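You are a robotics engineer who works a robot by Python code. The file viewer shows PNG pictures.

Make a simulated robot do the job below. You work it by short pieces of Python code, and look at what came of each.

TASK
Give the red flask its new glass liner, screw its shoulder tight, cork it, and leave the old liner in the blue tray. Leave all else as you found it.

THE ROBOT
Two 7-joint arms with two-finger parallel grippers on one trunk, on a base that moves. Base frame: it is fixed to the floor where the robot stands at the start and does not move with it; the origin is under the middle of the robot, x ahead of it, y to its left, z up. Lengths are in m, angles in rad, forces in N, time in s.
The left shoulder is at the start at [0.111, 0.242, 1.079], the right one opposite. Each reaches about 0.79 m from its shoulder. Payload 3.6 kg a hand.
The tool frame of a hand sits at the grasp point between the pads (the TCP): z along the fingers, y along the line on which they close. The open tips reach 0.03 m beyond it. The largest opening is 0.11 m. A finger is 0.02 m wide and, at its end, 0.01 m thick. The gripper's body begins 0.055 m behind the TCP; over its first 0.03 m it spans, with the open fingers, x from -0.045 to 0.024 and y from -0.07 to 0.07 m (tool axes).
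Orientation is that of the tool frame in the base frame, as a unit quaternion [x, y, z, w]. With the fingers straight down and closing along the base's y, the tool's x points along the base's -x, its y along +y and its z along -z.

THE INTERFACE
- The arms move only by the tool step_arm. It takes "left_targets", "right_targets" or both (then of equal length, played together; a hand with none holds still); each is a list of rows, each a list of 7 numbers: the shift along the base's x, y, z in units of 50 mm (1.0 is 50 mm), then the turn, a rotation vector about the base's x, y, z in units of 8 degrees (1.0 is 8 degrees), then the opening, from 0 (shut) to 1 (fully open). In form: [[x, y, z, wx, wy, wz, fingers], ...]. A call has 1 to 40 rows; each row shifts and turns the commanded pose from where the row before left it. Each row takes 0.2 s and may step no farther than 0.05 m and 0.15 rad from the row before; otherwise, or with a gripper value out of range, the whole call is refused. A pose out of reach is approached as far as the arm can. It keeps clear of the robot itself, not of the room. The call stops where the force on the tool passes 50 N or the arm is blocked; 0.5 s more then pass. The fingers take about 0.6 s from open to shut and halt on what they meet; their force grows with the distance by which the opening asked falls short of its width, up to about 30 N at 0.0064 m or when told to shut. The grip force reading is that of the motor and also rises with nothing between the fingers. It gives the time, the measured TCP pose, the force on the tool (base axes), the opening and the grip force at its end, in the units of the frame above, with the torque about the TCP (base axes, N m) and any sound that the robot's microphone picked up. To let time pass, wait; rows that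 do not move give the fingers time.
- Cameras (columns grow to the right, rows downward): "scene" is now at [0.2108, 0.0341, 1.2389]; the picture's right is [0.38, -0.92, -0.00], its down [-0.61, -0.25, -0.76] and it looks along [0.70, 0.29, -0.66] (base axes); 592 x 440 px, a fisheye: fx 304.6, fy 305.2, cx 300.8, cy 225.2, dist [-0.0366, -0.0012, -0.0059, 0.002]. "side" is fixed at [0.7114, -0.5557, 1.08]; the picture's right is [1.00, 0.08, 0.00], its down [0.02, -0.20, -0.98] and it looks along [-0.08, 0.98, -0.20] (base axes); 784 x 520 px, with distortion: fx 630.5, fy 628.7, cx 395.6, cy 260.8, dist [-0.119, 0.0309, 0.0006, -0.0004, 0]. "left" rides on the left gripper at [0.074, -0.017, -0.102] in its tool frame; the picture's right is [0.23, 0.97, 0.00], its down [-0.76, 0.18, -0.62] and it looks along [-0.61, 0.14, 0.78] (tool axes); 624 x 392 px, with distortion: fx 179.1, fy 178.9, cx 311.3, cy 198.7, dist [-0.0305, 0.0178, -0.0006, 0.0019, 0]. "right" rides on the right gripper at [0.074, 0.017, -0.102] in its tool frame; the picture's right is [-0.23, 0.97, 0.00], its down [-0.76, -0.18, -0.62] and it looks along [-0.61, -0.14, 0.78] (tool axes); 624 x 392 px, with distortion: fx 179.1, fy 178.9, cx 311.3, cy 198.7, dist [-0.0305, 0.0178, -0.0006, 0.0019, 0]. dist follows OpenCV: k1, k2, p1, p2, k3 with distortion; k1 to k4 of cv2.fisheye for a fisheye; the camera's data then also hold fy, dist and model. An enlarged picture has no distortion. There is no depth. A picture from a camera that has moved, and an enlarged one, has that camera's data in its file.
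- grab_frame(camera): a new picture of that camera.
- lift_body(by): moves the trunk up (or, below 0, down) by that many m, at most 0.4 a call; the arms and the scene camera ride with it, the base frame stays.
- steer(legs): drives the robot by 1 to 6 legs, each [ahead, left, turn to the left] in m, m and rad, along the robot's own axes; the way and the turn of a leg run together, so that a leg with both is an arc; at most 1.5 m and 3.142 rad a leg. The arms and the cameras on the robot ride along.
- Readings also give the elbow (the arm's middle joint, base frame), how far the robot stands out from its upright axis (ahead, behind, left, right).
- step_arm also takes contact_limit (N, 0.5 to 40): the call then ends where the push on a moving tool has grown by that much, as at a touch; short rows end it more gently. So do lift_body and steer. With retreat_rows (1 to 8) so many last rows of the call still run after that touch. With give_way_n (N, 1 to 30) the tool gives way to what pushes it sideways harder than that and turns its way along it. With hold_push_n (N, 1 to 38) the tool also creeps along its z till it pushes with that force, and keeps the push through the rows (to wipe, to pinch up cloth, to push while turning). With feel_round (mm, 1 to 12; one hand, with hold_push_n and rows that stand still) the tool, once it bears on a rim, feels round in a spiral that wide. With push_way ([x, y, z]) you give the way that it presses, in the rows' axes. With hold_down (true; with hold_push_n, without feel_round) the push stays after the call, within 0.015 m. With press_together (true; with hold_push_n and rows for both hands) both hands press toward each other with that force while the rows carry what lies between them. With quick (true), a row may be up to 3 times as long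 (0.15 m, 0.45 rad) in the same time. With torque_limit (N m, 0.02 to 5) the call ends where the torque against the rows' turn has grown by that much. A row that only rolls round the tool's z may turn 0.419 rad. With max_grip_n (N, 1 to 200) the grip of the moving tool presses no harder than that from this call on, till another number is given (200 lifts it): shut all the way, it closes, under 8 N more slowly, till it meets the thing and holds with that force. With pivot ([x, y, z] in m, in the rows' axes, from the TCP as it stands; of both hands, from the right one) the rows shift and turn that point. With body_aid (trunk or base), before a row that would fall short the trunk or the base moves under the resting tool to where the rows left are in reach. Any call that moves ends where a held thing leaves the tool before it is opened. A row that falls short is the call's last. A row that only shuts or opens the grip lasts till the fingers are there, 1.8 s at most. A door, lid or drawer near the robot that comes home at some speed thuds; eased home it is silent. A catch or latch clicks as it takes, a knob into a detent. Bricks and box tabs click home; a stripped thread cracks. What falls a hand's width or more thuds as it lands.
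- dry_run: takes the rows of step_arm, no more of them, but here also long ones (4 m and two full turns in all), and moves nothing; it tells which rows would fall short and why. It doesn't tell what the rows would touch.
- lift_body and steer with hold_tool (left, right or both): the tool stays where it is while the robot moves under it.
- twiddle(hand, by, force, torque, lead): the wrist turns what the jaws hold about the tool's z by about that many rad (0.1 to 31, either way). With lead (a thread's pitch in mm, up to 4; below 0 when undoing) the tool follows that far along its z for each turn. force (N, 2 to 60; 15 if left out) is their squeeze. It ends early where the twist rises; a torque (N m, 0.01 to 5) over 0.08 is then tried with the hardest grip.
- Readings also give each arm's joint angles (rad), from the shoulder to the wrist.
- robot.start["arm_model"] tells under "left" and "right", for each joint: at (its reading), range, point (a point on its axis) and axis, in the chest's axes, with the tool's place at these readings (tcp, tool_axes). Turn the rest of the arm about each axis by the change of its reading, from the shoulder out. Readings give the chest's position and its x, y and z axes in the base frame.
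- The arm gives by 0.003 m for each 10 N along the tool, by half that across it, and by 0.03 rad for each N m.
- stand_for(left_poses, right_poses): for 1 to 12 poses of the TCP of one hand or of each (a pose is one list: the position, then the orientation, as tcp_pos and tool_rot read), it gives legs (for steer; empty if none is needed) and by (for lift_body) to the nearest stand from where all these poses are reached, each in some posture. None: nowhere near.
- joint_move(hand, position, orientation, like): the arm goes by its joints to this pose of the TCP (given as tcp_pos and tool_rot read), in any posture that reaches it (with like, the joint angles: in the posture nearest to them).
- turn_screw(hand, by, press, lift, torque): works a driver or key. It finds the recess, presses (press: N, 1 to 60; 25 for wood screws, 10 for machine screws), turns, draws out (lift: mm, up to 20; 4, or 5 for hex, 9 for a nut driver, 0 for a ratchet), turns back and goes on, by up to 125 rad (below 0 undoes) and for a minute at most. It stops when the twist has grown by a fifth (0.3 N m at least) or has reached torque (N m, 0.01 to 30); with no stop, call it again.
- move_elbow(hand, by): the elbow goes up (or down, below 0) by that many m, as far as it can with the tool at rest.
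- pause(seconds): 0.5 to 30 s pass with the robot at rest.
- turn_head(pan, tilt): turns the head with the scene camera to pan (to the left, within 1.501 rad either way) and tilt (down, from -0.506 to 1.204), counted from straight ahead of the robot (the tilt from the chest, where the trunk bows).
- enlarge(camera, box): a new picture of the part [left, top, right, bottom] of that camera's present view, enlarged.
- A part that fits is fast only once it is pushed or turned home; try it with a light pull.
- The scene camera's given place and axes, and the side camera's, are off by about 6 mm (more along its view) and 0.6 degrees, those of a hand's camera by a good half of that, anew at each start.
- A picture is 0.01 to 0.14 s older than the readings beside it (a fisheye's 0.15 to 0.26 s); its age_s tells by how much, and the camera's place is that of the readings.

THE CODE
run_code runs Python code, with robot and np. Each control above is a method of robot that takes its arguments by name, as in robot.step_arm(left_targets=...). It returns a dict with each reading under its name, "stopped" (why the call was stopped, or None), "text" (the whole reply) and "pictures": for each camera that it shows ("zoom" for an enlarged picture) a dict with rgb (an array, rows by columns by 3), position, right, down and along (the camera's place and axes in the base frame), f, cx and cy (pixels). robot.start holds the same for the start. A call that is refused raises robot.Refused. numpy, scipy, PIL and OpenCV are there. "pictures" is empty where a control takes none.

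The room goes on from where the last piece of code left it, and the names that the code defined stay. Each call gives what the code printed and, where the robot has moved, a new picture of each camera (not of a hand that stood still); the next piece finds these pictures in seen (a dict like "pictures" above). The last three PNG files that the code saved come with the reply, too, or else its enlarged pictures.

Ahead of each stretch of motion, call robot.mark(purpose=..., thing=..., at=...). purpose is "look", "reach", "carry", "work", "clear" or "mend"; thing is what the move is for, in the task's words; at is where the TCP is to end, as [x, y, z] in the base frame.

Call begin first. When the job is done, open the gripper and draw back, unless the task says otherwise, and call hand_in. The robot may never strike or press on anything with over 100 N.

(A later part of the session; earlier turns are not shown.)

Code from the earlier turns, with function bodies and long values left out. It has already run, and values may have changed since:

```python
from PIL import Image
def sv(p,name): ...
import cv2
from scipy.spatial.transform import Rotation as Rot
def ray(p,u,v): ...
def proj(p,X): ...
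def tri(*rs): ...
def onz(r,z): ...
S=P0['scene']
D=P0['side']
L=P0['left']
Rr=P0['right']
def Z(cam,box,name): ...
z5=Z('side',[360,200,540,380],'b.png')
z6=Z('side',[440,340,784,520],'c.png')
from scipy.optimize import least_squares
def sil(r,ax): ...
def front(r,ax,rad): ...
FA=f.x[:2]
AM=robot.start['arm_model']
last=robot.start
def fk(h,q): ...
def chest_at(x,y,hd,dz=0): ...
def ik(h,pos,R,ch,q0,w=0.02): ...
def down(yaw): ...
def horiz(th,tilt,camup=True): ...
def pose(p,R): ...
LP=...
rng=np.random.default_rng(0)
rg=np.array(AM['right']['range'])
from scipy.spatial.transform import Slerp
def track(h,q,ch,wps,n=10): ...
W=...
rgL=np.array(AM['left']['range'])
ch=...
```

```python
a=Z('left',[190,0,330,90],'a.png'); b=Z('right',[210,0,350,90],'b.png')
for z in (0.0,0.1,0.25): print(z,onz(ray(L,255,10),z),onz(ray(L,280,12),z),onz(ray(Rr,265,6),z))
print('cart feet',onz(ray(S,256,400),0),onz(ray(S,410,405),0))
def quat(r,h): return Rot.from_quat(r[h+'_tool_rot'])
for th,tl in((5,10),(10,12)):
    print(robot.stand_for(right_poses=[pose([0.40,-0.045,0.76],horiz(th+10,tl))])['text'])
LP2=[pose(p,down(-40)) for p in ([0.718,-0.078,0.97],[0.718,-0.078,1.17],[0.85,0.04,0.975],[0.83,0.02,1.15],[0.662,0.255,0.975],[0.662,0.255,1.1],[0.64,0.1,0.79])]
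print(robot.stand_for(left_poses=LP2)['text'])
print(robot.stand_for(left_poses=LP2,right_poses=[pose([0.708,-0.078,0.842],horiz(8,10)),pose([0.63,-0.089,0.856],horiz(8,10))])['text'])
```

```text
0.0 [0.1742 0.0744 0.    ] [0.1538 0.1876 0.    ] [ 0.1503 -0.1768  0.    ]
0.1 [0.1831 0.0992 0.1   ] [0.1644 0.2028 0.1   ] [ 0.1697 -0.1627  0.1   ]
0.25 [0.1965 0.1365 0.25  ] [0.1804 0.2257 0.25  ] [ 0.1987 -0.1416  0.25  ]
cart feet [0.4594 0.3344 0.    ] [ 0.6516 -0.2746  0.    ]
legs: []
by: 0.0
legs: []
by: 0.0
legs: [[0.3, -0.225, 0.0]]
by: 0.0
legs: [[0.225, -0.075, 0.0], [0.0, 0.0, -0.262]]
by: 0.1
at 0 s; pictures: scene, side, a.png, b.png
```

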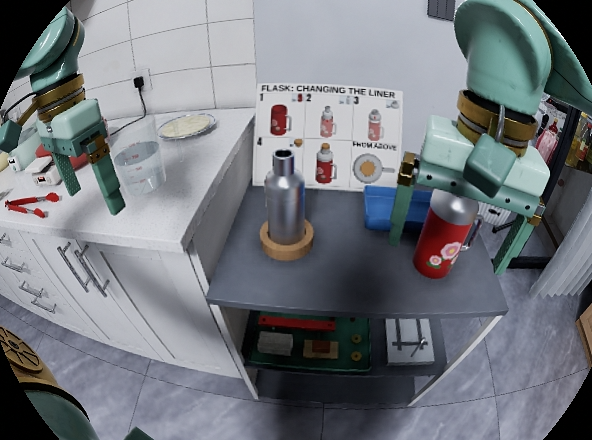

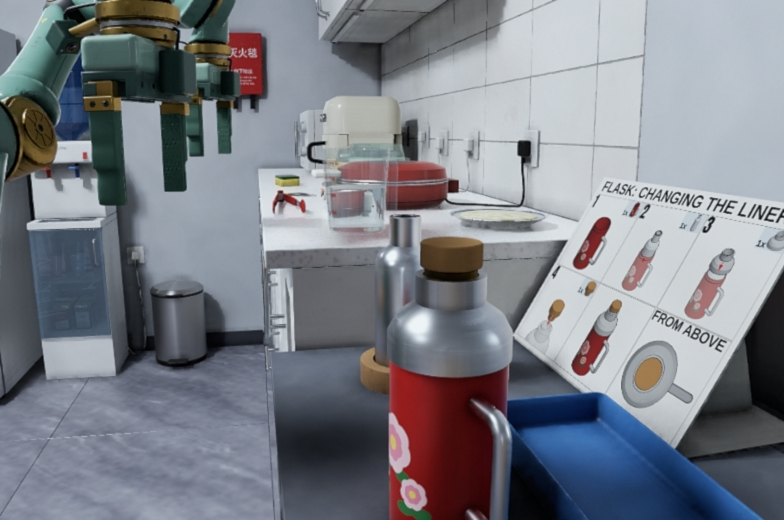

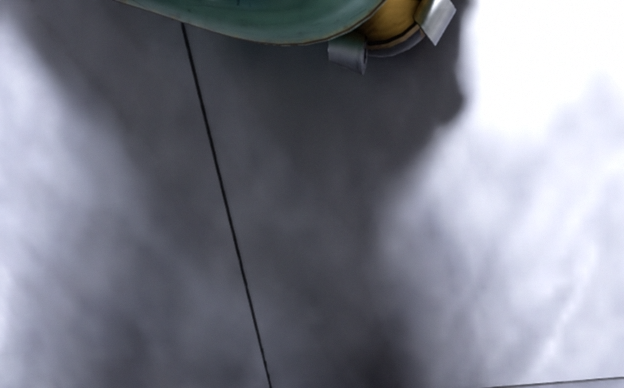

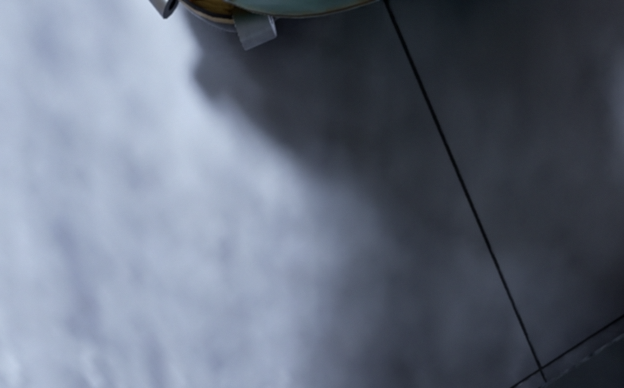

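```python
def show(r,hs=('left','right')):
    global last
    last={**last,**{k:v for k,v in r.items()}}
    print('t',r.get('time_s'),'stopped:',r['stopped'])
    for h in hs:
        if h+'_tcp_pos' not in r: continue
        M=quat(r,h).as_matrix()
        print(h,np.array(r[h+'_tcp_pos']),'z',M[:,2],'y',M[:,1],'F',r[h+'_wrist_force'],'M',r[h+'_moment'],'gap',r[h+'_finger_gap'],r[h+'_finger_force'],'\n   q',r[h+'_joint angles'],'elb',r[h+'_elbow'])
    ex=[k for k in r if k not in robot.start]
    for k in ex: print('  ',k,':',r[k])
robot.mark(purpose='reach',thing='red flask',at=[0.449,-0.03,1.156])
r=robot.lift_body(by=0.1); show(r); print(r['text'])
ch=(np.array(r['chest position']),np.array(r['chest axes']).T)
qR0=np.array(r['right_joint angles'])
for seed in ([0.3,0.3,-0.9,2.1,-0.7,-1.2,-1.7],[0.8,0.6,-1.5,2.1,-1.0,-1.6,-1.0],[1.0,0.6,-1.6,2.1,1.8,1.8,0.9]):
    q,e,p=ik('right',[0.384,0.086,0.86],horiz(23,10),ch,np.array(seed)); print(q,e,p[3])
    print(np.array([ch[1]@fk('right',qR0+(q-qR0)*s)[0]+ch[0] for s in np.linspace(0,1,7)]))
```

```text
t 1.8 stopped: None
left [0.3536 0.3846 1.1798] z [ 0.002  0.004 -1.   ] y [-0.     1.     0.004] F [-0.7, 0.0, 0.8] M [0.02, 0.0, 0.02] gap 0.1099 0.0 
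   q [0.278, 2.393, -0.003, 2.037, 2.855, -1.614, 0.799] elb [0.0729, 0.4565, 1.4102]
right [ 0.4489 -0.0306  1.1562] z [ 0.004 -0.002 -1.   ] y [ 0.     1.    -0.002] F [0.7, -0.7, -0.4] M [-0.03, 0.02, -0.03] gap 0.1098 0.1 
   q [2.274, 0.278, -1.745, 1.604, -1.642, 1.876, -2.47] elb [0.338, -0.2999, 1.3387]
time_s: 1.8
left_tcp_pos: [0.3536, 0.3846, 1.1798]
left_tool_rot: [0.0, 1.0, 0.002, 0.001]
left_wrist_force: [-0.7, 0.0, 0.8]
left_moment: [0.02, 0.0, 0.02]
left_finger_gap: 0.1099
left_finger_force: 0.0
left_joint angles: [0.278, 2.393, -0.003, 2.037, 2.855, -1.614, 0.799]
left_elbow: [0.0729, 0.4565, 1.4102]
right_tcp_pos: [0.4489, -0.0306, 1.1562]
right_tool_rot: [0.0, 1.0, -0.001, 0.002]
right_wrist_force: [0.7, -0.7, -0.4]
right_moment: [-0.03, 0.02, -0.03]
right_finger_gap: 0.1098
right_finger_force: 0.1
right_joint angles: [2.274, 0.278, -1.745, 1.604, -1.642, 1.876, -2.47]
right_elbow: [0.338, -0.2999, 1.3387]
trunk travel left (down, up): [-0.297, 0.466]
robot x, y, heading: [0.0007, -0.004, -0.002]
stands out: [0.507, 0.277, 0.529, 0.363]
chest position: [0.0562, -0.0006, 1.1825]
chest axes: [[0.9885, -0.0001, -0.1513], [0.0, 1.0, -0.0002], [0.1513, 0.0002, 0.9885]]
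head pan, tilt: [0.393, 0.714]
[ 0.239   0.1373 -1.2103  1.8531 -0.7743 -1.0556 -1.6708] 0.00011933584155714128 [ 0.1131 -0.2582  0.869 ]
[[ 0.4492 -0.0319  1.155 ]
 [ 0.4292  0.0576  1.0632]
 [ 0.3883  0.1396  1.0218]
 [ 0.3687  0.1906  1.0177]
 [ 0.3838  0.1968  1.0071]
 [ 0.4049  0.158   0.9535]
 [ 0.384   0.086   0.86  ]]
[ 0.6245  0.2016 -1.6003  1.853  -0.4697 -1.4812 -1.2639] 0.00020245848837112921 [ 0.2166 -0.2764  0.902 ]
[[ 0.4492 -0.0319  1.155 ]
 [ 0.4412  0.0523  1.0677]
 [ 0.4133  0.1308  1.023 ]
 [ 0.4006  0.1791  1.0077]
 [ 0.4105  0.1846  0.9854]
 [ 0.4161  0.149   0.9322]
 [ 0.384   0.086   0.86  ]]
[ 0.8028  0.1804 -1.7807  1.8529  1.8375  1.6654  1.075 ] 0.00013629672477879899 [ 0.2598 -0.2704  0.9279]
[[ 0.4492 -0.0319  1.155 ]
 [ 0.3303  0.0031  1.1107]
 [ 0.2674  0.028   1.1493]
 [ 0.296   0.0457  1.1916]
 [ 0.3789  0.0604  1.1601]
 [ 0.4328  0.0742  1.033 ]
 [ 0.384   0.086   0.86  ]]
at 2 s; pictures: scene, right, left, side
```

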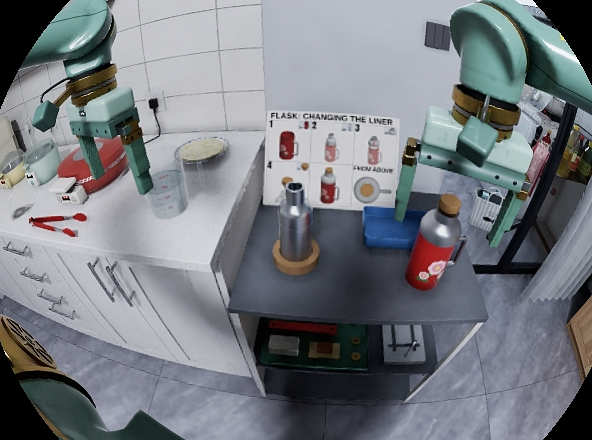

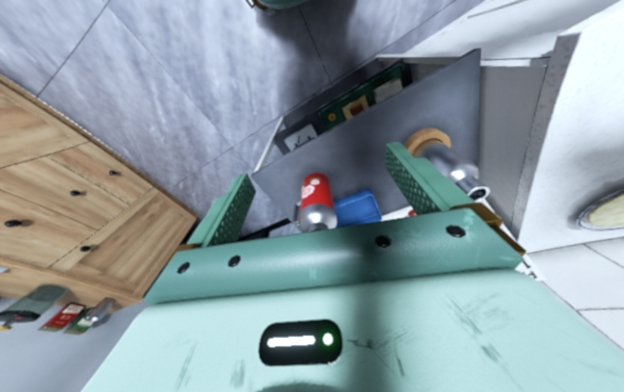

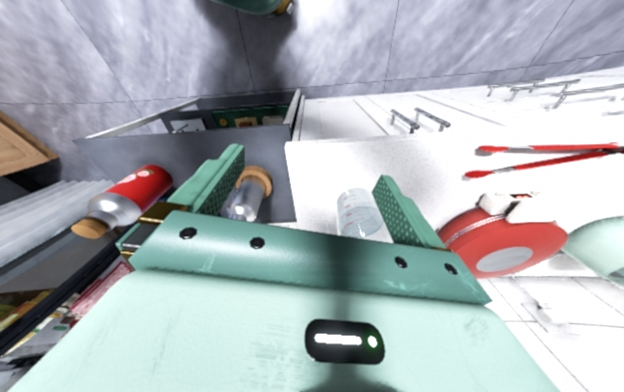

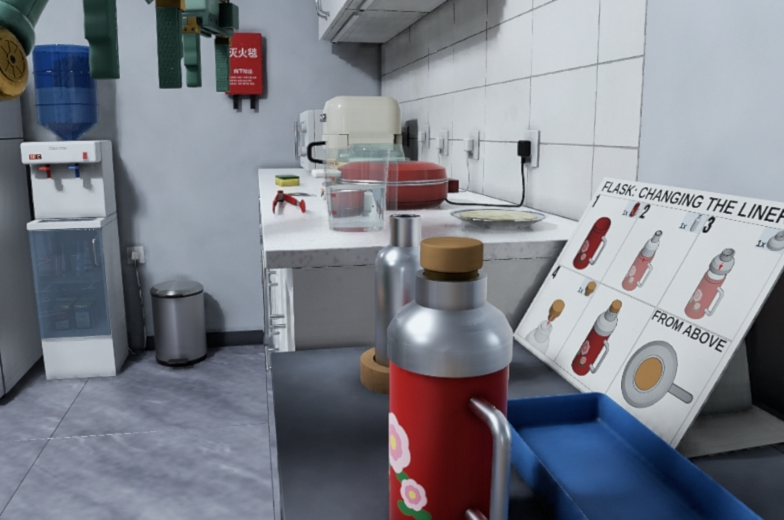

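```python
P1=dict(seen)
y1=Z('scene',[355,180,485,310],'a.png'); y2=Z('scene',[245,178,345,278],'b.png'); y3=Z('right',[275,160,395,236],'c.png')
C1=np.array(r['chest axes']).T
def chest_at(x,y,hd,dz=0):
    Rz=Rot.from_euler('z',hd).as_matrix()
    return Rz@np.array([0.0562,0,1.1825+dz])+[x,y,0], Rz@C1
def rows_path(p0,R0,wps,g0=None):
    """wps: (pos,R,grip,n)"""
    rows=[];p0=np.array(p0,float)
    for p1,R1,g,n in wps:
        p1=np.array(p1,float); R1=R0 if R1 is None else R1
        d=(p1-p0)/n/0.05; w=np.degrees((R1*R0.inv()).as_rotvec())/n/8
        rows+=[[float(v) for v in [*d,*w,g]] for _ in range(n)]; p0,R0=p1,R1
    return rows
chf=chest_at(0.245,-0.085,-0.262)
q,e,p=ik('left',W[0],down(-40),chf,np.array([2.1,0.3,-1.6,1.5,2.4,-2,2]))
for w,(q,e,pts) in zip(W,track('left',q,chf,[(w,down(-40)) for w in W])): print('  ',w,q,round(e,3),pts[3])
print(ik('right',[0.708,-0.079,0.842],horiz(8,10),chf,np.array([0.6,0.2,-1.5,1.8,-0.5,-1.4,-1.3])))
pre=Rot.from_euler('z',0.262).apply([0.618-0.245,-0.091+0.085,0.86]);print(pre)
print(ik('right',pre,horiz(23,10),ch,np.array([0.5,0.2,-1.4,1.8,-0.5,-1.3,-1.4])))
rows=rows_path(r['right_tcp_pos'],quat(r,'right'),[(pre,horiz(23,10),1,24)]);print(rows[0])
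print(robot.dry_run(right_targets=rows)['text'])
```

```text
[0.718, -0.078, 1.06] [ 1.8584  0.6064 -1.5134  1.8768  2.4069 -2.0483  1.5326] 0.0 [0.6811 0.2075 1.2185]
   [0.718, -0.078, 0.97] [ 1.6329  0.6141 -1.5255  1.9021  2.1286 -1.9366  1.4783] 0.0 [0.6823 0.2094 1.1569]
   [0.63, 0.1, 0.81] [ 1.1316  1.1801 -1.6114  2.2618  1.4503 -1.5215  1.1798] 0.0 [0.5685 0.3656 1.0976]
   [0.718, -0.078, 1.17] [ 2.1403  0.5592 -1.538   1.7248  2.741  -2.1977  1.5489] 0.0 [0.6635 0.1987 1.2943]
   [0.85, 0.04, 1.1] [ 1.8663  0.7551 -1.4398  1.4358  2.4748 -2.2816  1.0894] 0.0 [0.6658 0.2519 1.219 ]
   [0.85, 0.04, 0.975] [ 1.5627  0.7843 -1.3756  1.5045  2.124  -2.0179  0.9401] 0.0 [0.6629 0.2603 1.1471]
   [0.662, 0.255, 0.975] [ 1.4619  1.7461 -1.3944  2.2617  2.1103 -1.786   0.6402] 0.0 [0.438  0.4366 1.1914]
(array([ 0.6793,  0.062 , -1.5154,  1.5607, -0.5045, -1.2792, -1.268 ]), np.float64(8.764829660799378e-05), array([[ 0.2728, -0.2724,  1.1797],
       [ 0.2552, -0.3382,  1.1797],
       [ 0.2992, -0.356 ,  1.099 ],
       [ 0.4115, -0.37  ,  0.91  ],
       [ 0.4563, -0.2892,  0.8817],
       [ 0.5227, -0.1051,  0.875 ],
       [ 0.5764, -0.0975,  0.8654]]))
[0.3618 0.0908 0.86  ]
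(array([ 0.4448,  0.1832, -1.4865,  1.8701, -0.6185, -1.3736, -1.4087]), np.float64(3.966953715596825e-05), array([[ 0.0754, -0.1744,  1.1797],
       [ 0.0754, -0.2425,  1.1797],
       [ 0.1021, -0.2596,  1.0916],
       [ 0.1681, -0.2708,  0.8817],
       [ 0.1811, -0.1762,  0.8666],
       [ 0.1896,  0.0177,  0.893 ],
       [ 0.2395,  0.0389,  0.8834]]))
[-0.07256247012331084, 0.10118044767437617, -0.24683333333333335, 0.5408831912659199, 0.1093744058432576, -0.6419420419591212, 1.0]
every row is in reach
at 2 s; pictures: scene, side, a.png, b.png, c.png
```

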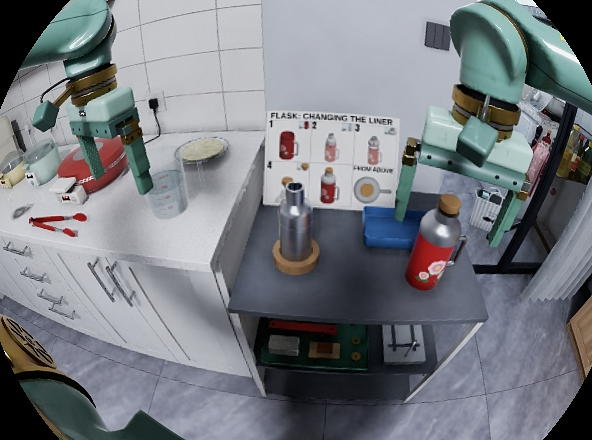

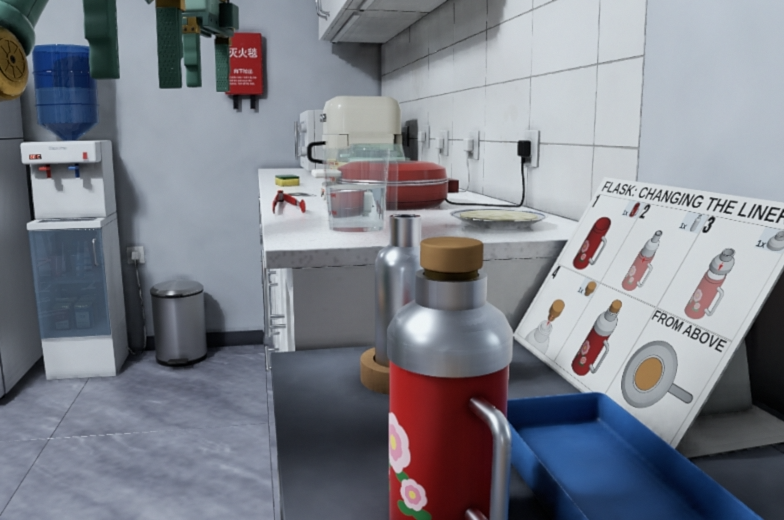

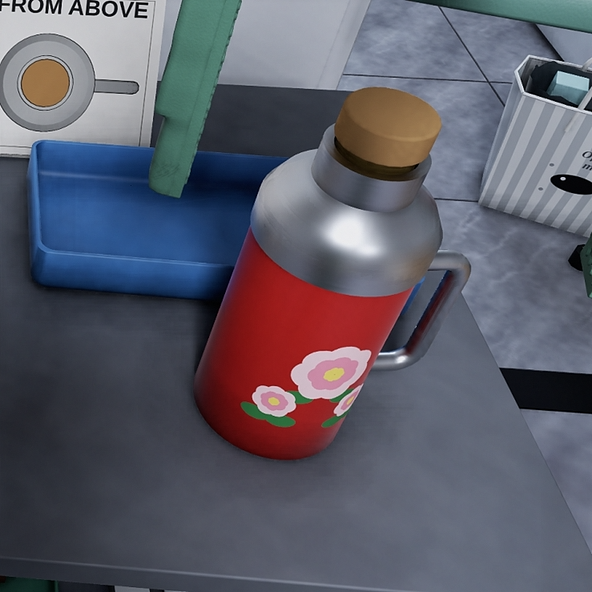

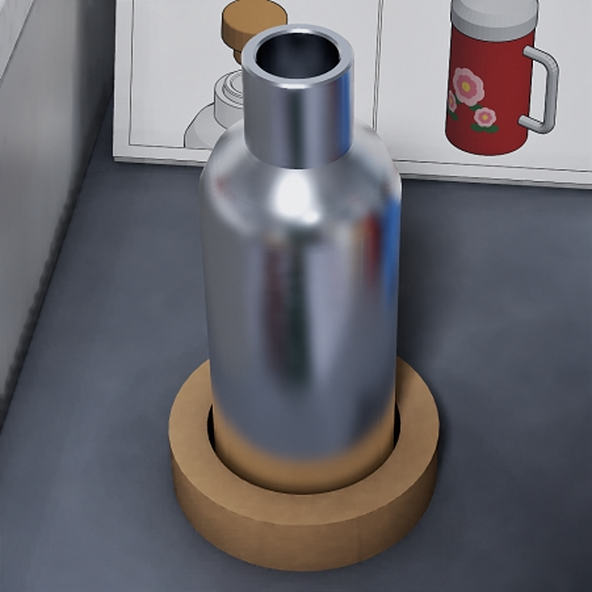

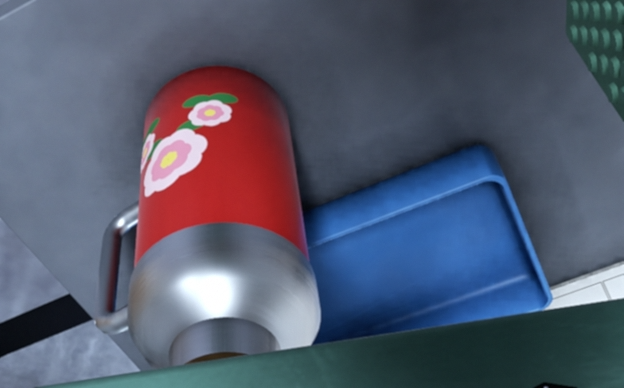

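```python
robot.mark(purpose='reach',thing='red flask',at=[0.618,-0.091,0.86])
rows=rows_path(r['right_tcp_pos'],quat(r,'right'),[(pre,horiz(23,10),1,20)])
r=robot.step_arm(right_targets=rows); show(r)
if r['stopped'] is None and np.linalg.norm(np.array(r['right_tcp_pos'])-pre)<0.01:
    th=-0.26; v=Rot.from_euler('z',-th/2).apply([0.244,-0.083,0])/(np.sin(th/2)/(th/2))
    r=robot.steer(legs=[[float(v[0]),float(v[1]),th]]); show(r); print(r['robot x, y, heading'],r['chest position'])
```

```text
t 6.9 stopped: None
left [0.3519 0.3846 1.1816] z [ 0.004  0.004 -1.   ] y [-0.     1.     0.004] F [-0.9, -0.3, -0.6] M [0.03, 0.0, -0.01] gap 0.1099 0.1 
   q [0.281, 2.393, -0.002, 2.037, 2.857, -1.616, 0.801] elb [0.0732, 0.4547, 1.4138]
right [0.3606 0.0909 0.8637] z [ 0.9098  0.38   -0.1666] y [ 0.3854 -0.9228 -0.0003] F [0.1, 0.3, -0.2] M [-0.01, -0.01, 0.03] gap 0.1098 0.1 
   q [0.976, 0.089, -2.011, 1.878, -0.049, -1.967, -0.77] elb [0.2935, -0.2434, 0.9602]
   right joints allow a turn about the tool's z of : [4.538, -2.443]
t 10.5 stopped: None
left [0.6858 0.2004 1.1788] z [ 0.0045  0.0035 -1.    ] y [0.2481 0.9687 0.0045] F [0.1, 0.7, -0.1] M [0.0, 0.03, 0.02] gap 0.1099 0.0 
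   q [0.281, 2.393, -0.002, 2.037, 2.857, -1.616, 0.801] elb [0.4352, 0.3391, 1.4131]
right [ 0.6205 -0.0883  0.8638] z [ 0.9757  0.1421 -0.1668] y [ 0.1445 -0.9895  0.002 ] F [-0.2, 0.6, 0.4] M [-0.02, 0.0, 0.0] gap 0.1098 0.1 
   q [0.979, 0.091, -2.012, 1.88, -0.049, -1.965, -0.771] elb [0.4713, -0.3911, 0.9589]
[0.2474, -0.0821, -0.254] [0.3009, -0.0958, 1.1823]
at 10 s; pictures: scene, right, left, side
```

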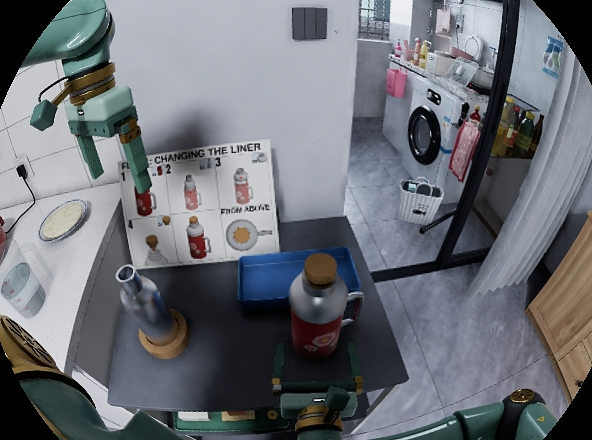

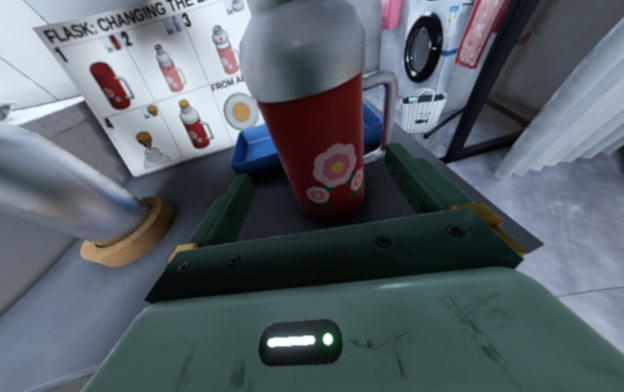

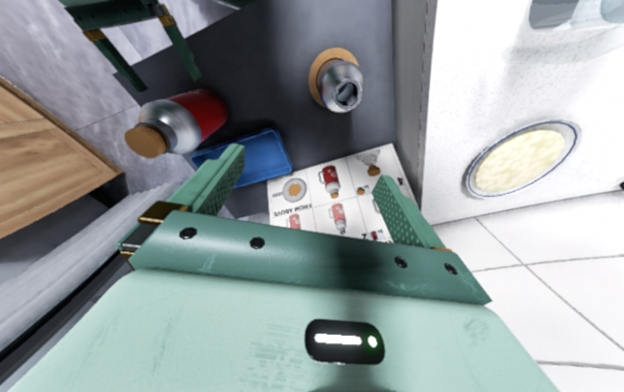

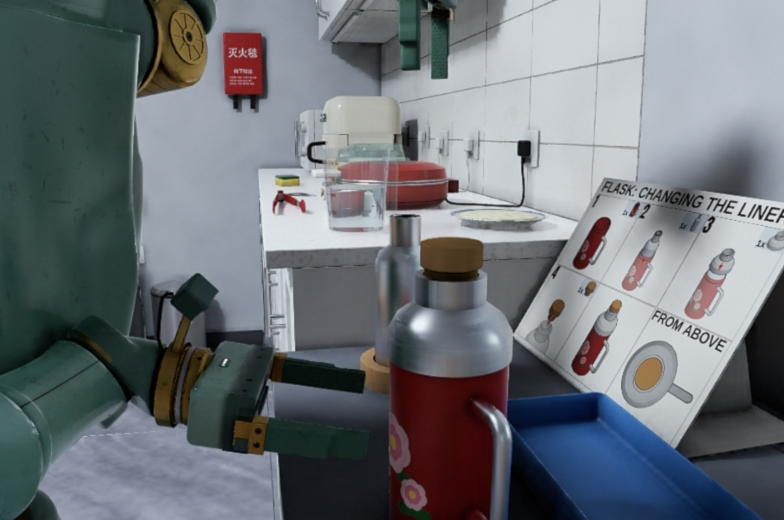

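```python
P2=dict(seen); r2=r
x1=Z('scene',[250,240,400,390],'a.png'); x2=Z('right',[190,20,450,230],'b.png'); x3=Z('left',[70,20,300,190],'c.png')
x4=Z('left',[285,42,395,118],'d.png')
sv(x1,'a.png');sv(x2,'b.png');sv(x3,'c.png')
```

```text
at 10 s; pictures: a.png, b.png, c.png
```

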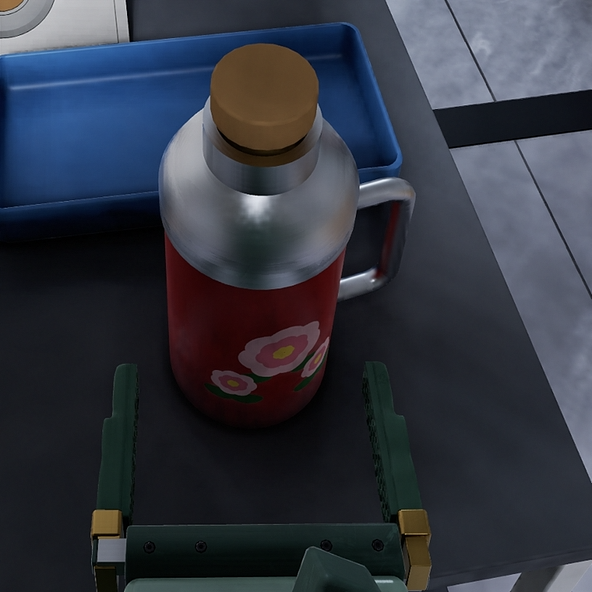

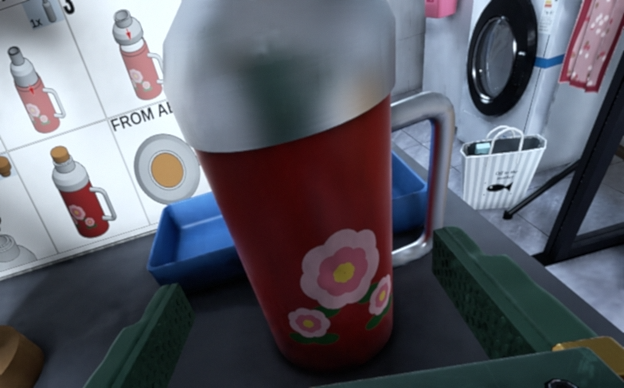

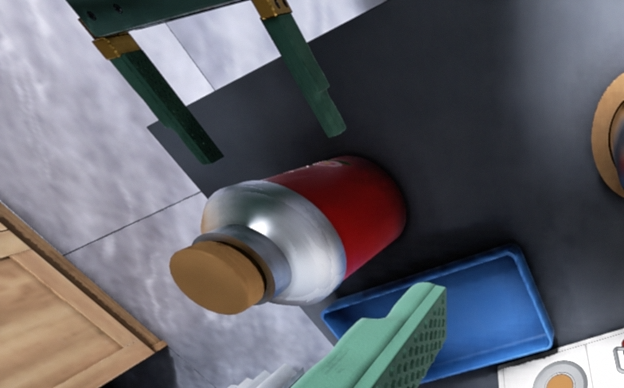

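View /workdir/runs/start0/d.png

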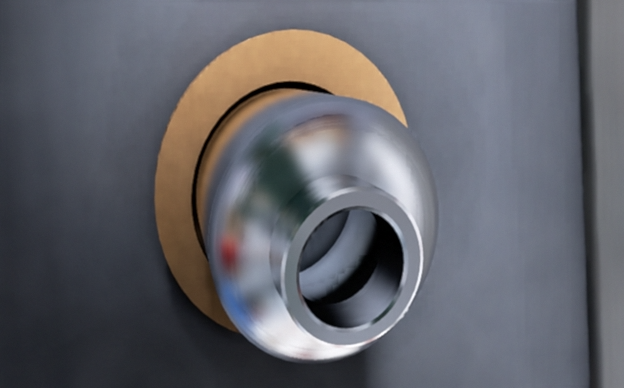

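```python
body=[(x2,200,160),(x2,268,340),(x2,391,110),(x2,393,320)]
rs=[ray(*b) for b in body]
f=least_squares(lambda x:[abs(sil(r,x[:2])[0])-0.047 for r in rs],[0.715,-0.08]);print('right cam',f.x,f.fun)
print([sil(ray(x1,*b),FA) for b in [(165,255),(345,255),(170,350),(329,365),(211,90),(319,90)]])
print('flower',tri(ray(x1,284,352),ray(x2,344,273),ray(D,392.5,442)))
print('cork top',tri(ray(x1,264.5,83),ray(x3,211,281),ray(z5,395,122)))
pr=np.array(r['right_tcp_pos']);Rq=quat(r,'right')
for s in (1,-1):
    tip=pr+Rq.apply([0.01,s*0.055,0.03]); print(s,tip,proj(x1,tip),proj(x2,tip),proj(x3,tip),proj(D,tip))
print('handle top bend',tri(ray(x1,402,188),ray(x2,440,106),ray(z6,128,275)),'low',tri(ray(x1,380,275),ray(x2,428,240)))
print('tray FL',tri(ray(P2['scene'],238,257),ray(x3,556,346),ray(y1,35,140),ray(z6,345,205)))
print('tray NL',tri(ray(P2['scene'],238,299),ray(x3,521,247),ray(y1,33,252),ray(x2,149,270)))
print('tray NR',tri(ray(x1,402,168),ray(x3,321,311)),'FR',onz(ray(x1,355,23),0.785))
print('liner top',tri(ray(x4,351,267),ray(y2,297,57),ray(z5,262,46)),tri(ray(x4,351,267),ray(z5,262,46)),onz(ray(x4,351,267),0.975))
print(robot.dry_run(left_targets=rows_path(r['left_tcp_pos'],quat(r,'left'),[([0.718,-0.078,1.07],down(-40),1,10)]))['text'])
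ch=(np.array(r['chest position']),np.array(r['chest axes']).T)
qL0=np.array(r['left_joint angles'])
for yaw in (-20,-50,-80):
    q,e,p=ik('left',[0.718,-0.078,1.1],down(yaw),ch,np.array([2.1,0.5,-1.6,1.8,2.5,-2,1.4]));print(yaw,q,e)
    print(np.array([np.r_[ch[1]@fk('left',qL0+(q-qL0)*s)[0]+ch[0],(ch[1]@fk('left',qL0+(q-qL0)*s)[1])[:,2]] for s in np.linspace(0,1,7)]))
```

```text
right cam [ 0.7069 -0.0827] [-0.0031  0.0029 -0.     -0.0002]
[(np.float64(-0.04586862777975965), np.float64(0.8659412065802784)), (np.float64(0.04976463649252609), np.float64(0.881745259456286)), (np.float64(-0.04508071244631608), np.float64(0.7626034727414542)), (np.float64(0.05146183758363147), np.float64(0.7655175038996843)), (np.float64(-0.02218072309119918), np.float64(0.995547951305991)), (np.float64(0.02634996390244386), np.float64(1.0014186220058474))]
flower (array([ 0.6754, -0.1013,  0.8388]), [0.0022128378869275883, 0.0010319467921784792, 0.0014369912125988414])
cork top (array([ 0.7176, -0.0792,  0.9971]), [0.002857578760658538, 0.0026149894396742777, 0.0008465857506844402])
1 [ 0.6594 -0.1382  0.8688] [[362.7919 367.2712]] [[422.1505 231.0009]] [[212.1829 165.9993]] [[368.2501 427.5886]]
-1 [ 0.6435 -0.0294  0.8685] [[136.7039 369.0889]] [[178.008  283.4797]] [[326.3934 140.9464]] [[365.0042 371.6881]]
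handle top bend (array([ 0.7532, -0.1578,  0.8845]), [0.002794752515062582, 0.001624540127874306, 0.001611823060064891]) low (array([ 0.757 , -0.1573,  0.7944]), [0.0022785852402707057, 0.002278585240270639])
tray FL (array([0.8987, 0.135 , 0.789 ]), [0.0032778497483889725, 0.005220571134906125, 0.006261113550129337, 0.005313894958849969])
tray NL (array([0.7718, 0.1023, 0.7865]), [0.006664110083505306, 0.01241941077548216, 0.001417481284773397, 0.005098485936770427])
tray NR (array([ 0.8394, -0.1683,  0.7879]), [0.004432679636860575, 0.004432679636860711]) FR [ 0.9818 -0.1365  0.785 ]
liner top (array([0.6604, 0.2557, 0.9739]), [0.003847053346186193, 0.0036934639164507258, 0.002550733393300099]) (array([0.6593, 0.2579, 0.9709]), [0.0020898631139858515, 0.0020898631139857145]) [0.6566 0.2569 0.975 ]
every row is in reach
-20 [ 2.1248  0.567  -1.7225  1.8265  2.5196 -1.8874  1.7402] 9.220739385034933e-05
[[ 0.6856  0.2013  1.1796  0.0061  0.001  -1.    ]
 [ 0.6873  0.244   1.1497  0.0389 -0.2688 -0.9624]
 [ 0.7023  0.2237  1.1032 -0.0044 -0.4838 -0.8752]
 [ 0.7228  0.1509  1.0743 -0.1191 -0.5774 -0.8077]
 [ 0.7307  0.0562  1.0721 -0.2295 -0.5122 -0.8276]
 [ 0.7232 -0.027   1.0838 -0.2156 -0.3006 -0.9291]
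 [ 0.718  -0.078   1.1    -0.      0.     -1.    ]]
-50 [ 2.027   0.5744 -1.5995  1.8263  2.5202 -2.0085  1.3062] 3.45700971103976e-05
[[ 0.6856  0.2013  1.1796  0.0061  0.001  -1.    ]
 [ 0.6865  0.2441  1.1503  0.0297 -0.2506 -0.9676]
 [ 0.7002  0.2276  1.104  -0.0159 -0.452  -0.8919]
 [ 0.7206  0.1603  1.0731 -0.1237 -0.541  -0.8319]
 [ 0.7312  0.0686  1.0687 -0.2249 -0.4807 -0.8476]
 [ 0.7262 -0.0174  1.0812 -0.2092 -0.2817 -0.9364]
 [ 0.718  -0.078   1.1     0.      0.     -1.    ]]
-80 [ 1.9263  0.5714 -1.4731  1.8261  2.534  -2.1418  0.8805] 0.00014942540780515825
[[ 0.6856  0.2013  1.1796  0.0061  0.001  -1.    ]
 [ 0.6855  0.2439  1.1507  0.0183 -0.234  -0.9721]
 [ 0.6977  0.2306  1.1046 -0.0318 -0.422  -0.906 ]
 [ 0.7177  0.1683  1.0719 -0.1345 -0.5045 -0.8529]
 [ 0.7305  0.0798  1.0653 -0.2264 -0.447  -0.8654]
 [ 0.7283 -0.0085  1.0784 -0.2063 -0.2602 -0.9433]
 [ 0.718  -0.078   1.1     0.      0.     -1.    ]]
at 10 s; pictures: scene, side
```

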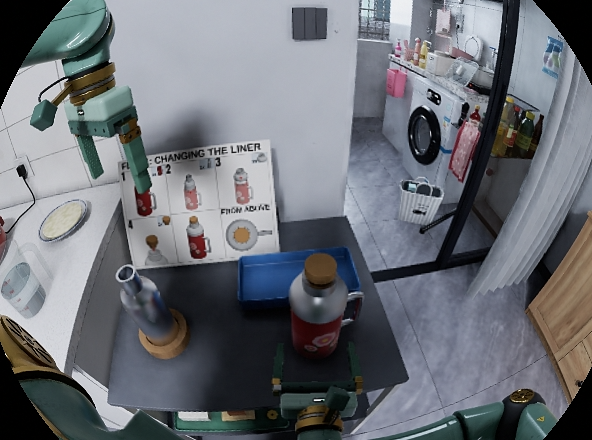

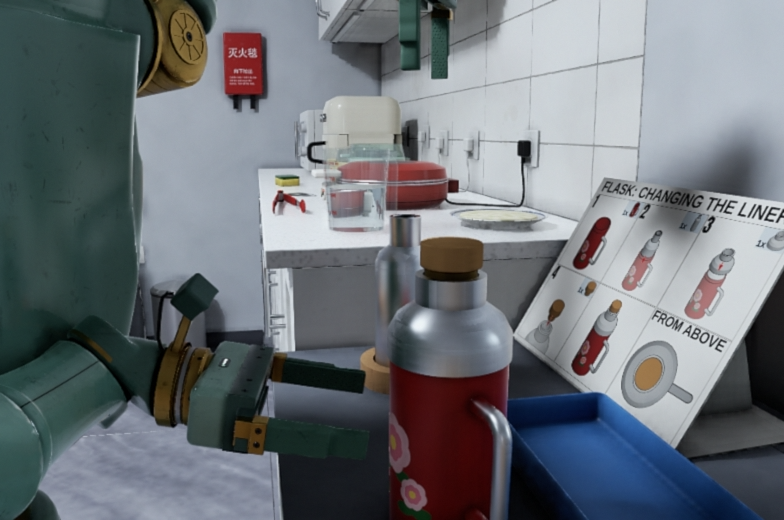

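```python
def circ(c,rad,z,n=90):
    a=np.linspace(0,2*np.pi,n); return np.stack([c[0]+rad*np.cos(a),c[1]+rad*np.sin(a),np.full(n,z)],1)
def over(p,curves,name,gam=0.6,sc=2):
    im=(255*(np.asarray(p['rgb'])/255.)**gam).astype(np.uint8); im=cv2.resize(im,None,fx=sc,fy=sc,interpolation=cv2.INTER_CUBIC)
    for X in curves:
        for u,v in proj(p,X): cv2.circle(im,(int(round((u+.5)*sc-.5)),int(round((v+.5)*sc-.5))),1,(0,255,0),-1)
    Image.fromarray(im).save(name)
prof=[(0.047,0.75),(0.047,0.83),(0.0492,0.9035),(0.0497,0.925),(0.0278,0.971),(0.0242,0.997)]
FA=np.array([0.7175,-0.079])
for p,n in((x1,'a.png'),(x2,'b.png'),(x3,'c.png')): over(p,[circ(FA,*a) for a in prof],n)
print([sil(ray(*b),FA) for b in body])
for w,(q,e,pts) in zip(W,track('left',qL0,ch,[(w,down(-40)) for w in W])): print('  ',w,q,round(e,3),pts[3])
```

```text
[(np.float64(-0.04517156794947401), np.float64(0.9001111126821943)), (np.float64(-0.051572113702651405), np.float64(0.7641891720755569)), (np.float64(0.05152875237079697), np.float64(0.898963867891929)), (np.float64(0.05132592041086114), np.float64(0.7545956264407918))]
   [0.718, -0.078, 1.06] [-1.1019  2.5156  1.4092  1.9088  2.3715 -1.7793  1.3643] 0.109 [0.6697 0.2227 1.2595]
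   [0.718, -0.078, 0.97] [-1.1019  2.5156  1.1331  1.9741  2.1059 -1.3895  1.2216] 0.221 [0.6713 0.2243 1.2518]
   [0.63, 0.1, 0.81] [-1.1019  2.3676  0.3982  2.2602  1.2642 -0.8367  1.3627] 0.127 [0.6536 0.279  1.2263]
   [0.718, -0.078, 1.17] [-0.972   2.5156  1.571   1.7985  2.6752 -2.0586  1.4578] 0.198 [0.6558 0.226  1.2965]
   [0.85, 0.04, 1.1] [-1.1019  2.4058  1.4264  1.4305  2.4884 -2.0608  0.9405] 0.126 [0.6593 0.2549 1.254 ]
   [0.85, 0.04, 0.975] [-1.1019  2.4401  1.0243  1.4995  2.2845 -1.4997  0.6802] 0.0 [0.6646 0.2476 1.2448]
   [0.662, 0.255, 0.975] [-0.8279  1.3816  0.9909  2.2682  2.1611 -2.0125  0.7618] 0.0 [0.4393 0.4392 1.147 ]
at 10 s; pictures: a.png, b.png, c.png
```

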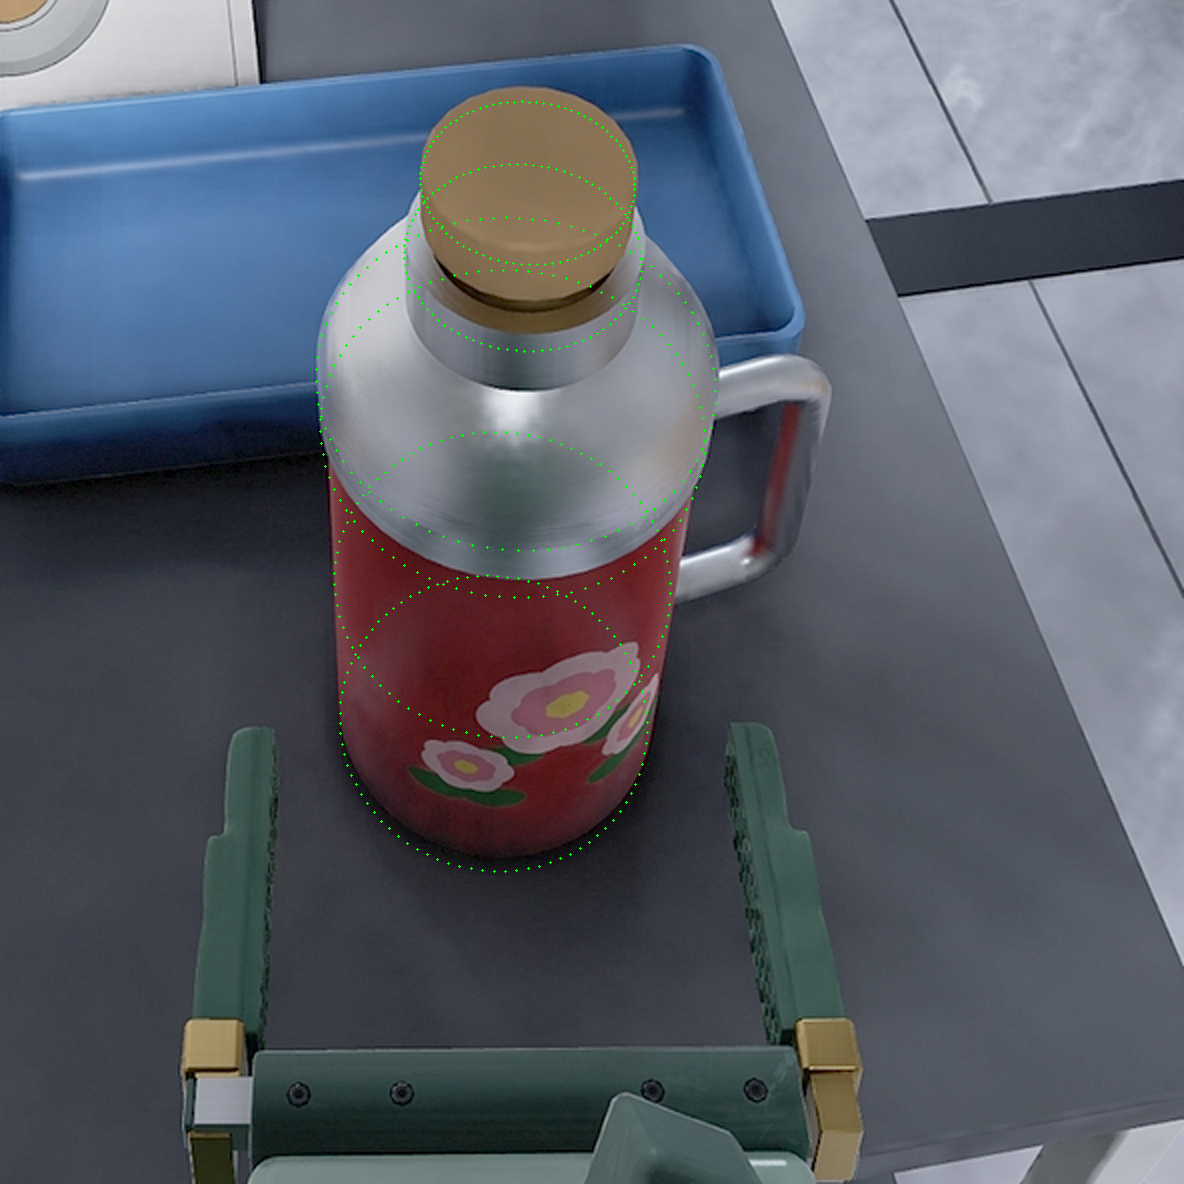

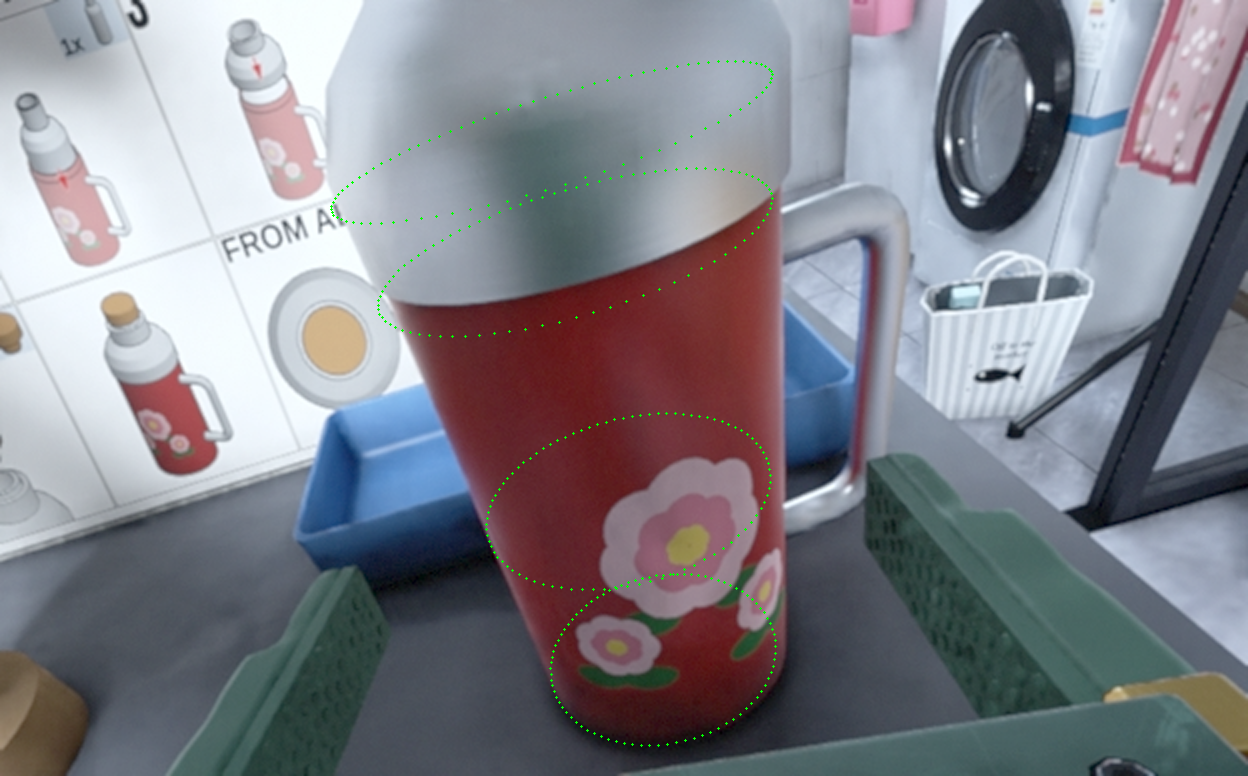

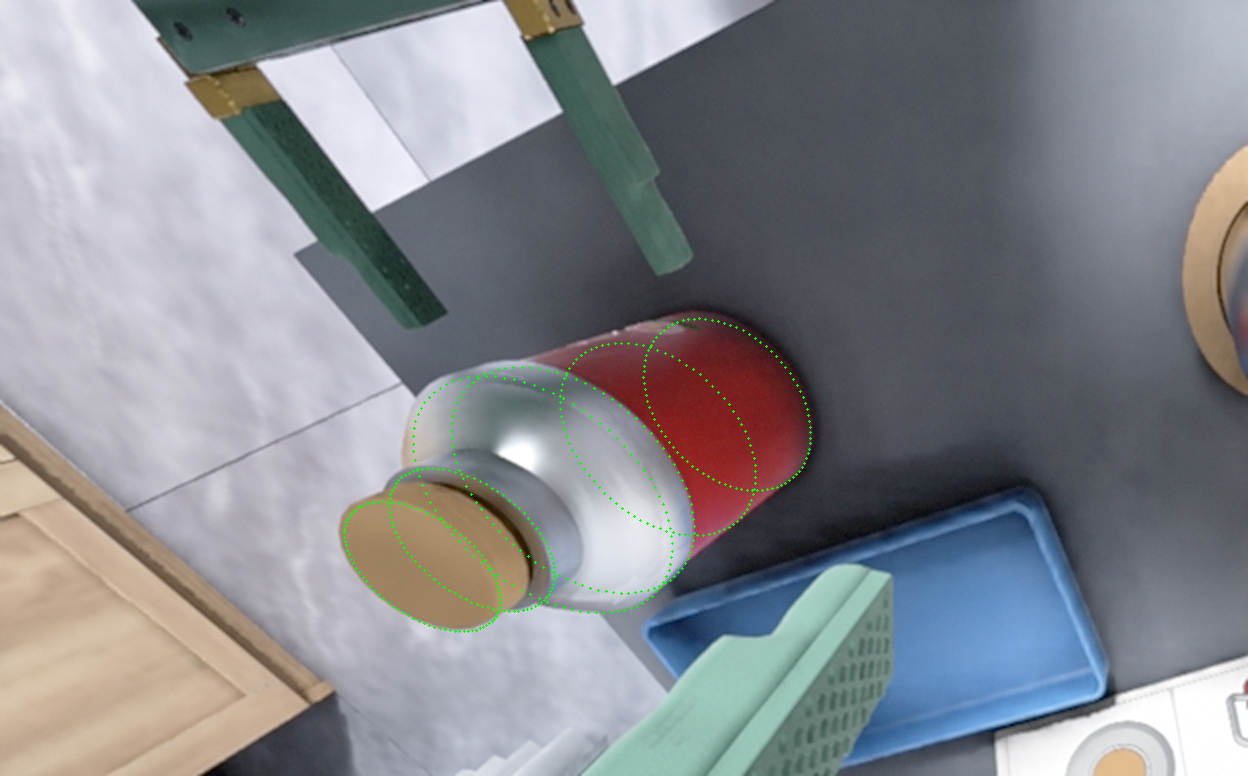

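```python
robot.mark(purpose='reach',thing='red flask',at=[0.7075,-0.0795,0.842])
rows=rows_path(r['right_tcp_pos'],quat(r,'right'),[([0.65,-0.083,0.851],horiz(4,9),1,2),([0.7075,-0.0795,0.842],None,1,4)])
r=robot.step_arm(right_targets=rows,contact_limit=6); show(r,['right'])
if r['stopped'] is None:
    r=robot.step_arm(right_targets=[[0,0,0,0,0,0,0]]); show(r,['right'])
    robot.mark(purpose='reach',thing='cork',at=[0.7175,-0.079,1.1])
    r=robot.joint_move(hand='left',position=[0.7175,-0.079,1.1],orientation=[float(v) for v in down(-30).as_quat()],like=[2.09,0.57,-1.68,1.83,2.52,-1.93,1.6]); show(r)
```

```text
t 14.5 stopped: None
right [ 0.7066 -0.0796  0.8422] z [ 0.9849  0.0669 -0.1595] y [ 0.0683 -0.9977  0.003 ] F [0.7, 0.5, 0.6] M [0.01, -0.03, 0.03] gap 0.1098 0.1 
   q [1.054, -0.03, -1.976, 1.545, -0.021, -1.761, -0.726] elb [0.499, -0.3612, 0.981]
   right joints allow a turn about the tool's z of : [4.363, -2.967]
t 15.5 stopped: None
right [ 0.7067 -0.0792  0.8427] z [ 0.985   0.0656 -0.1594] y [ 0.0668 -0.9978  0.0017] F [1.0, 0.5, 2.2] M [0.01, 0.01, -0.02] gap 0.0954 30.3 
   q [1.054, -0.03, -1.974, 1.545, -0.019, -1.761, -0.73] elb [0.4996, -0.3618, 0.9788]
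   left_mean force : [-0.14, 0.15, 0.05]
   right_mean force : [0.49, 0.12, 0.96]
   right joints allow a turn about the tool's z of : [4.363, -2.967]
t 19.1 stopped: None
left [ 0.7183 -0.0783  1.1002] z [-0.0005 -0.0019 -1.    ] y [ 0.4969  0.8678 -0.0019] F [0.2, 0.0, 0.1] M [0.0, 0.0, -0.01] gap 0.1099 0.0 
   q [2.1, 0.574, -1.696, 1.834, 2.512, -1.904, 1.587] elb [0.6662, 0.2089, 1.283]
right [ 0.7063 -0.0792  0.8427] z [ 0.9853  0.0685 -0.1566] y [ 0.0696 -0.9976  0.0016] F [0.1, -1.6, 1.5] M [0.04, -0.04, -0.01] gap 0.0954 30.0 
   q [1.049, -0.028, -1.972, 1.543, -0.026, -1.758, -0.731] elb [0.4983, -0.3599, 0.9796]
at 19 s; pictures: scene, right, left, side
```

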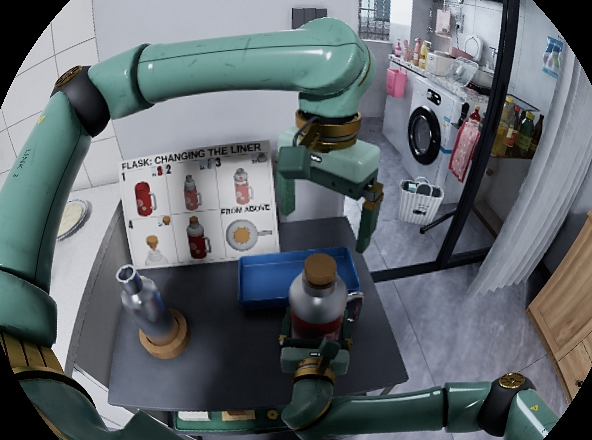

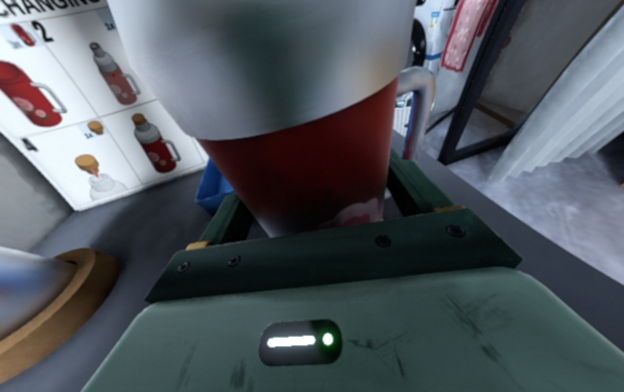

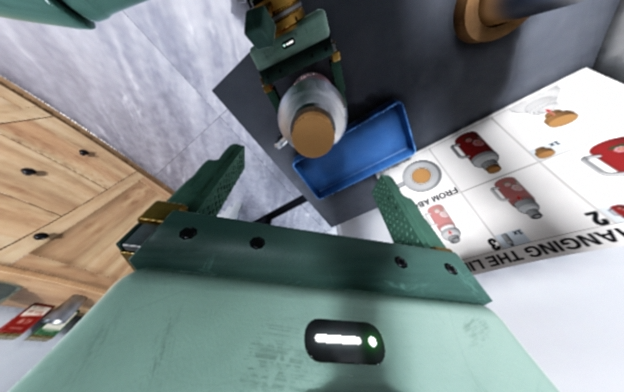

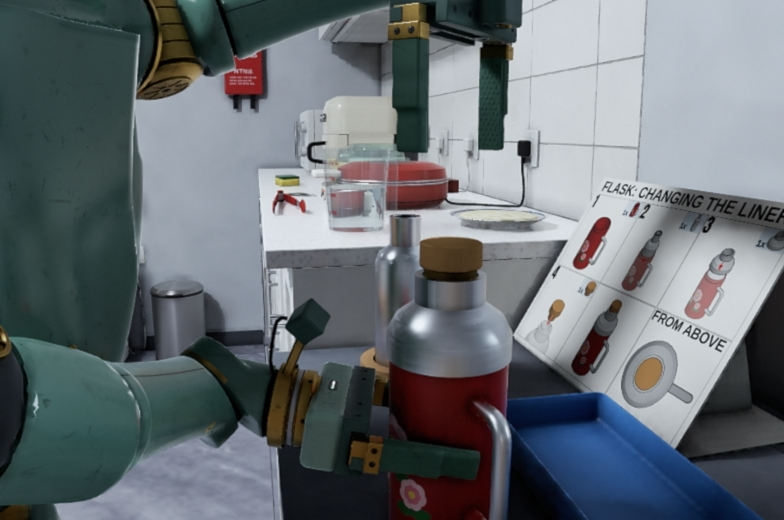

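```python
def fingers(r,h='left'):
    p=np.array(r[h+'_tcp_pos']);R=quat(r,h);g=r[h+'_finger_gap']/2;out=[]
    for s in (1,-1):
        c=[[0.01,s*g,-0.02],[0.01,s*g,0.03],[-0.01,s*g,0.03],[-0.01,s*g,-0.02],[-0.01,s*g,0.03],[-0.01,s*(g+0.01),0.03],[0.01,s*(g+0.01),0.03],[0.01,s*g,0.03]]
        for a,b in zip(c[:-1],c[1:]): out.append(p+R.apply(np.linspace(a,b,12)))
    return out
prof=[(0.048,0.75),(0.05,0.9035),(0.05,0.925),(0.0278,0.949),(0.0278,0.971),(0.0242,0.977),(0.0242,0.997)]
w1=Z('side',[330,90,570,330],'a.png');w2=Z('scene',[265,165,395,295],'b.png');w3=Z('left',[200,60,420,210],'c.png')
for p,n in((w1,'a.png'),(w2,'b.png'),(w3,'c.png')): over(p,[circ(FA,*a) for a in prof]+fingers(r),n)
```

```text
at 19 s; pictures: a.png, b.png, c.png
```

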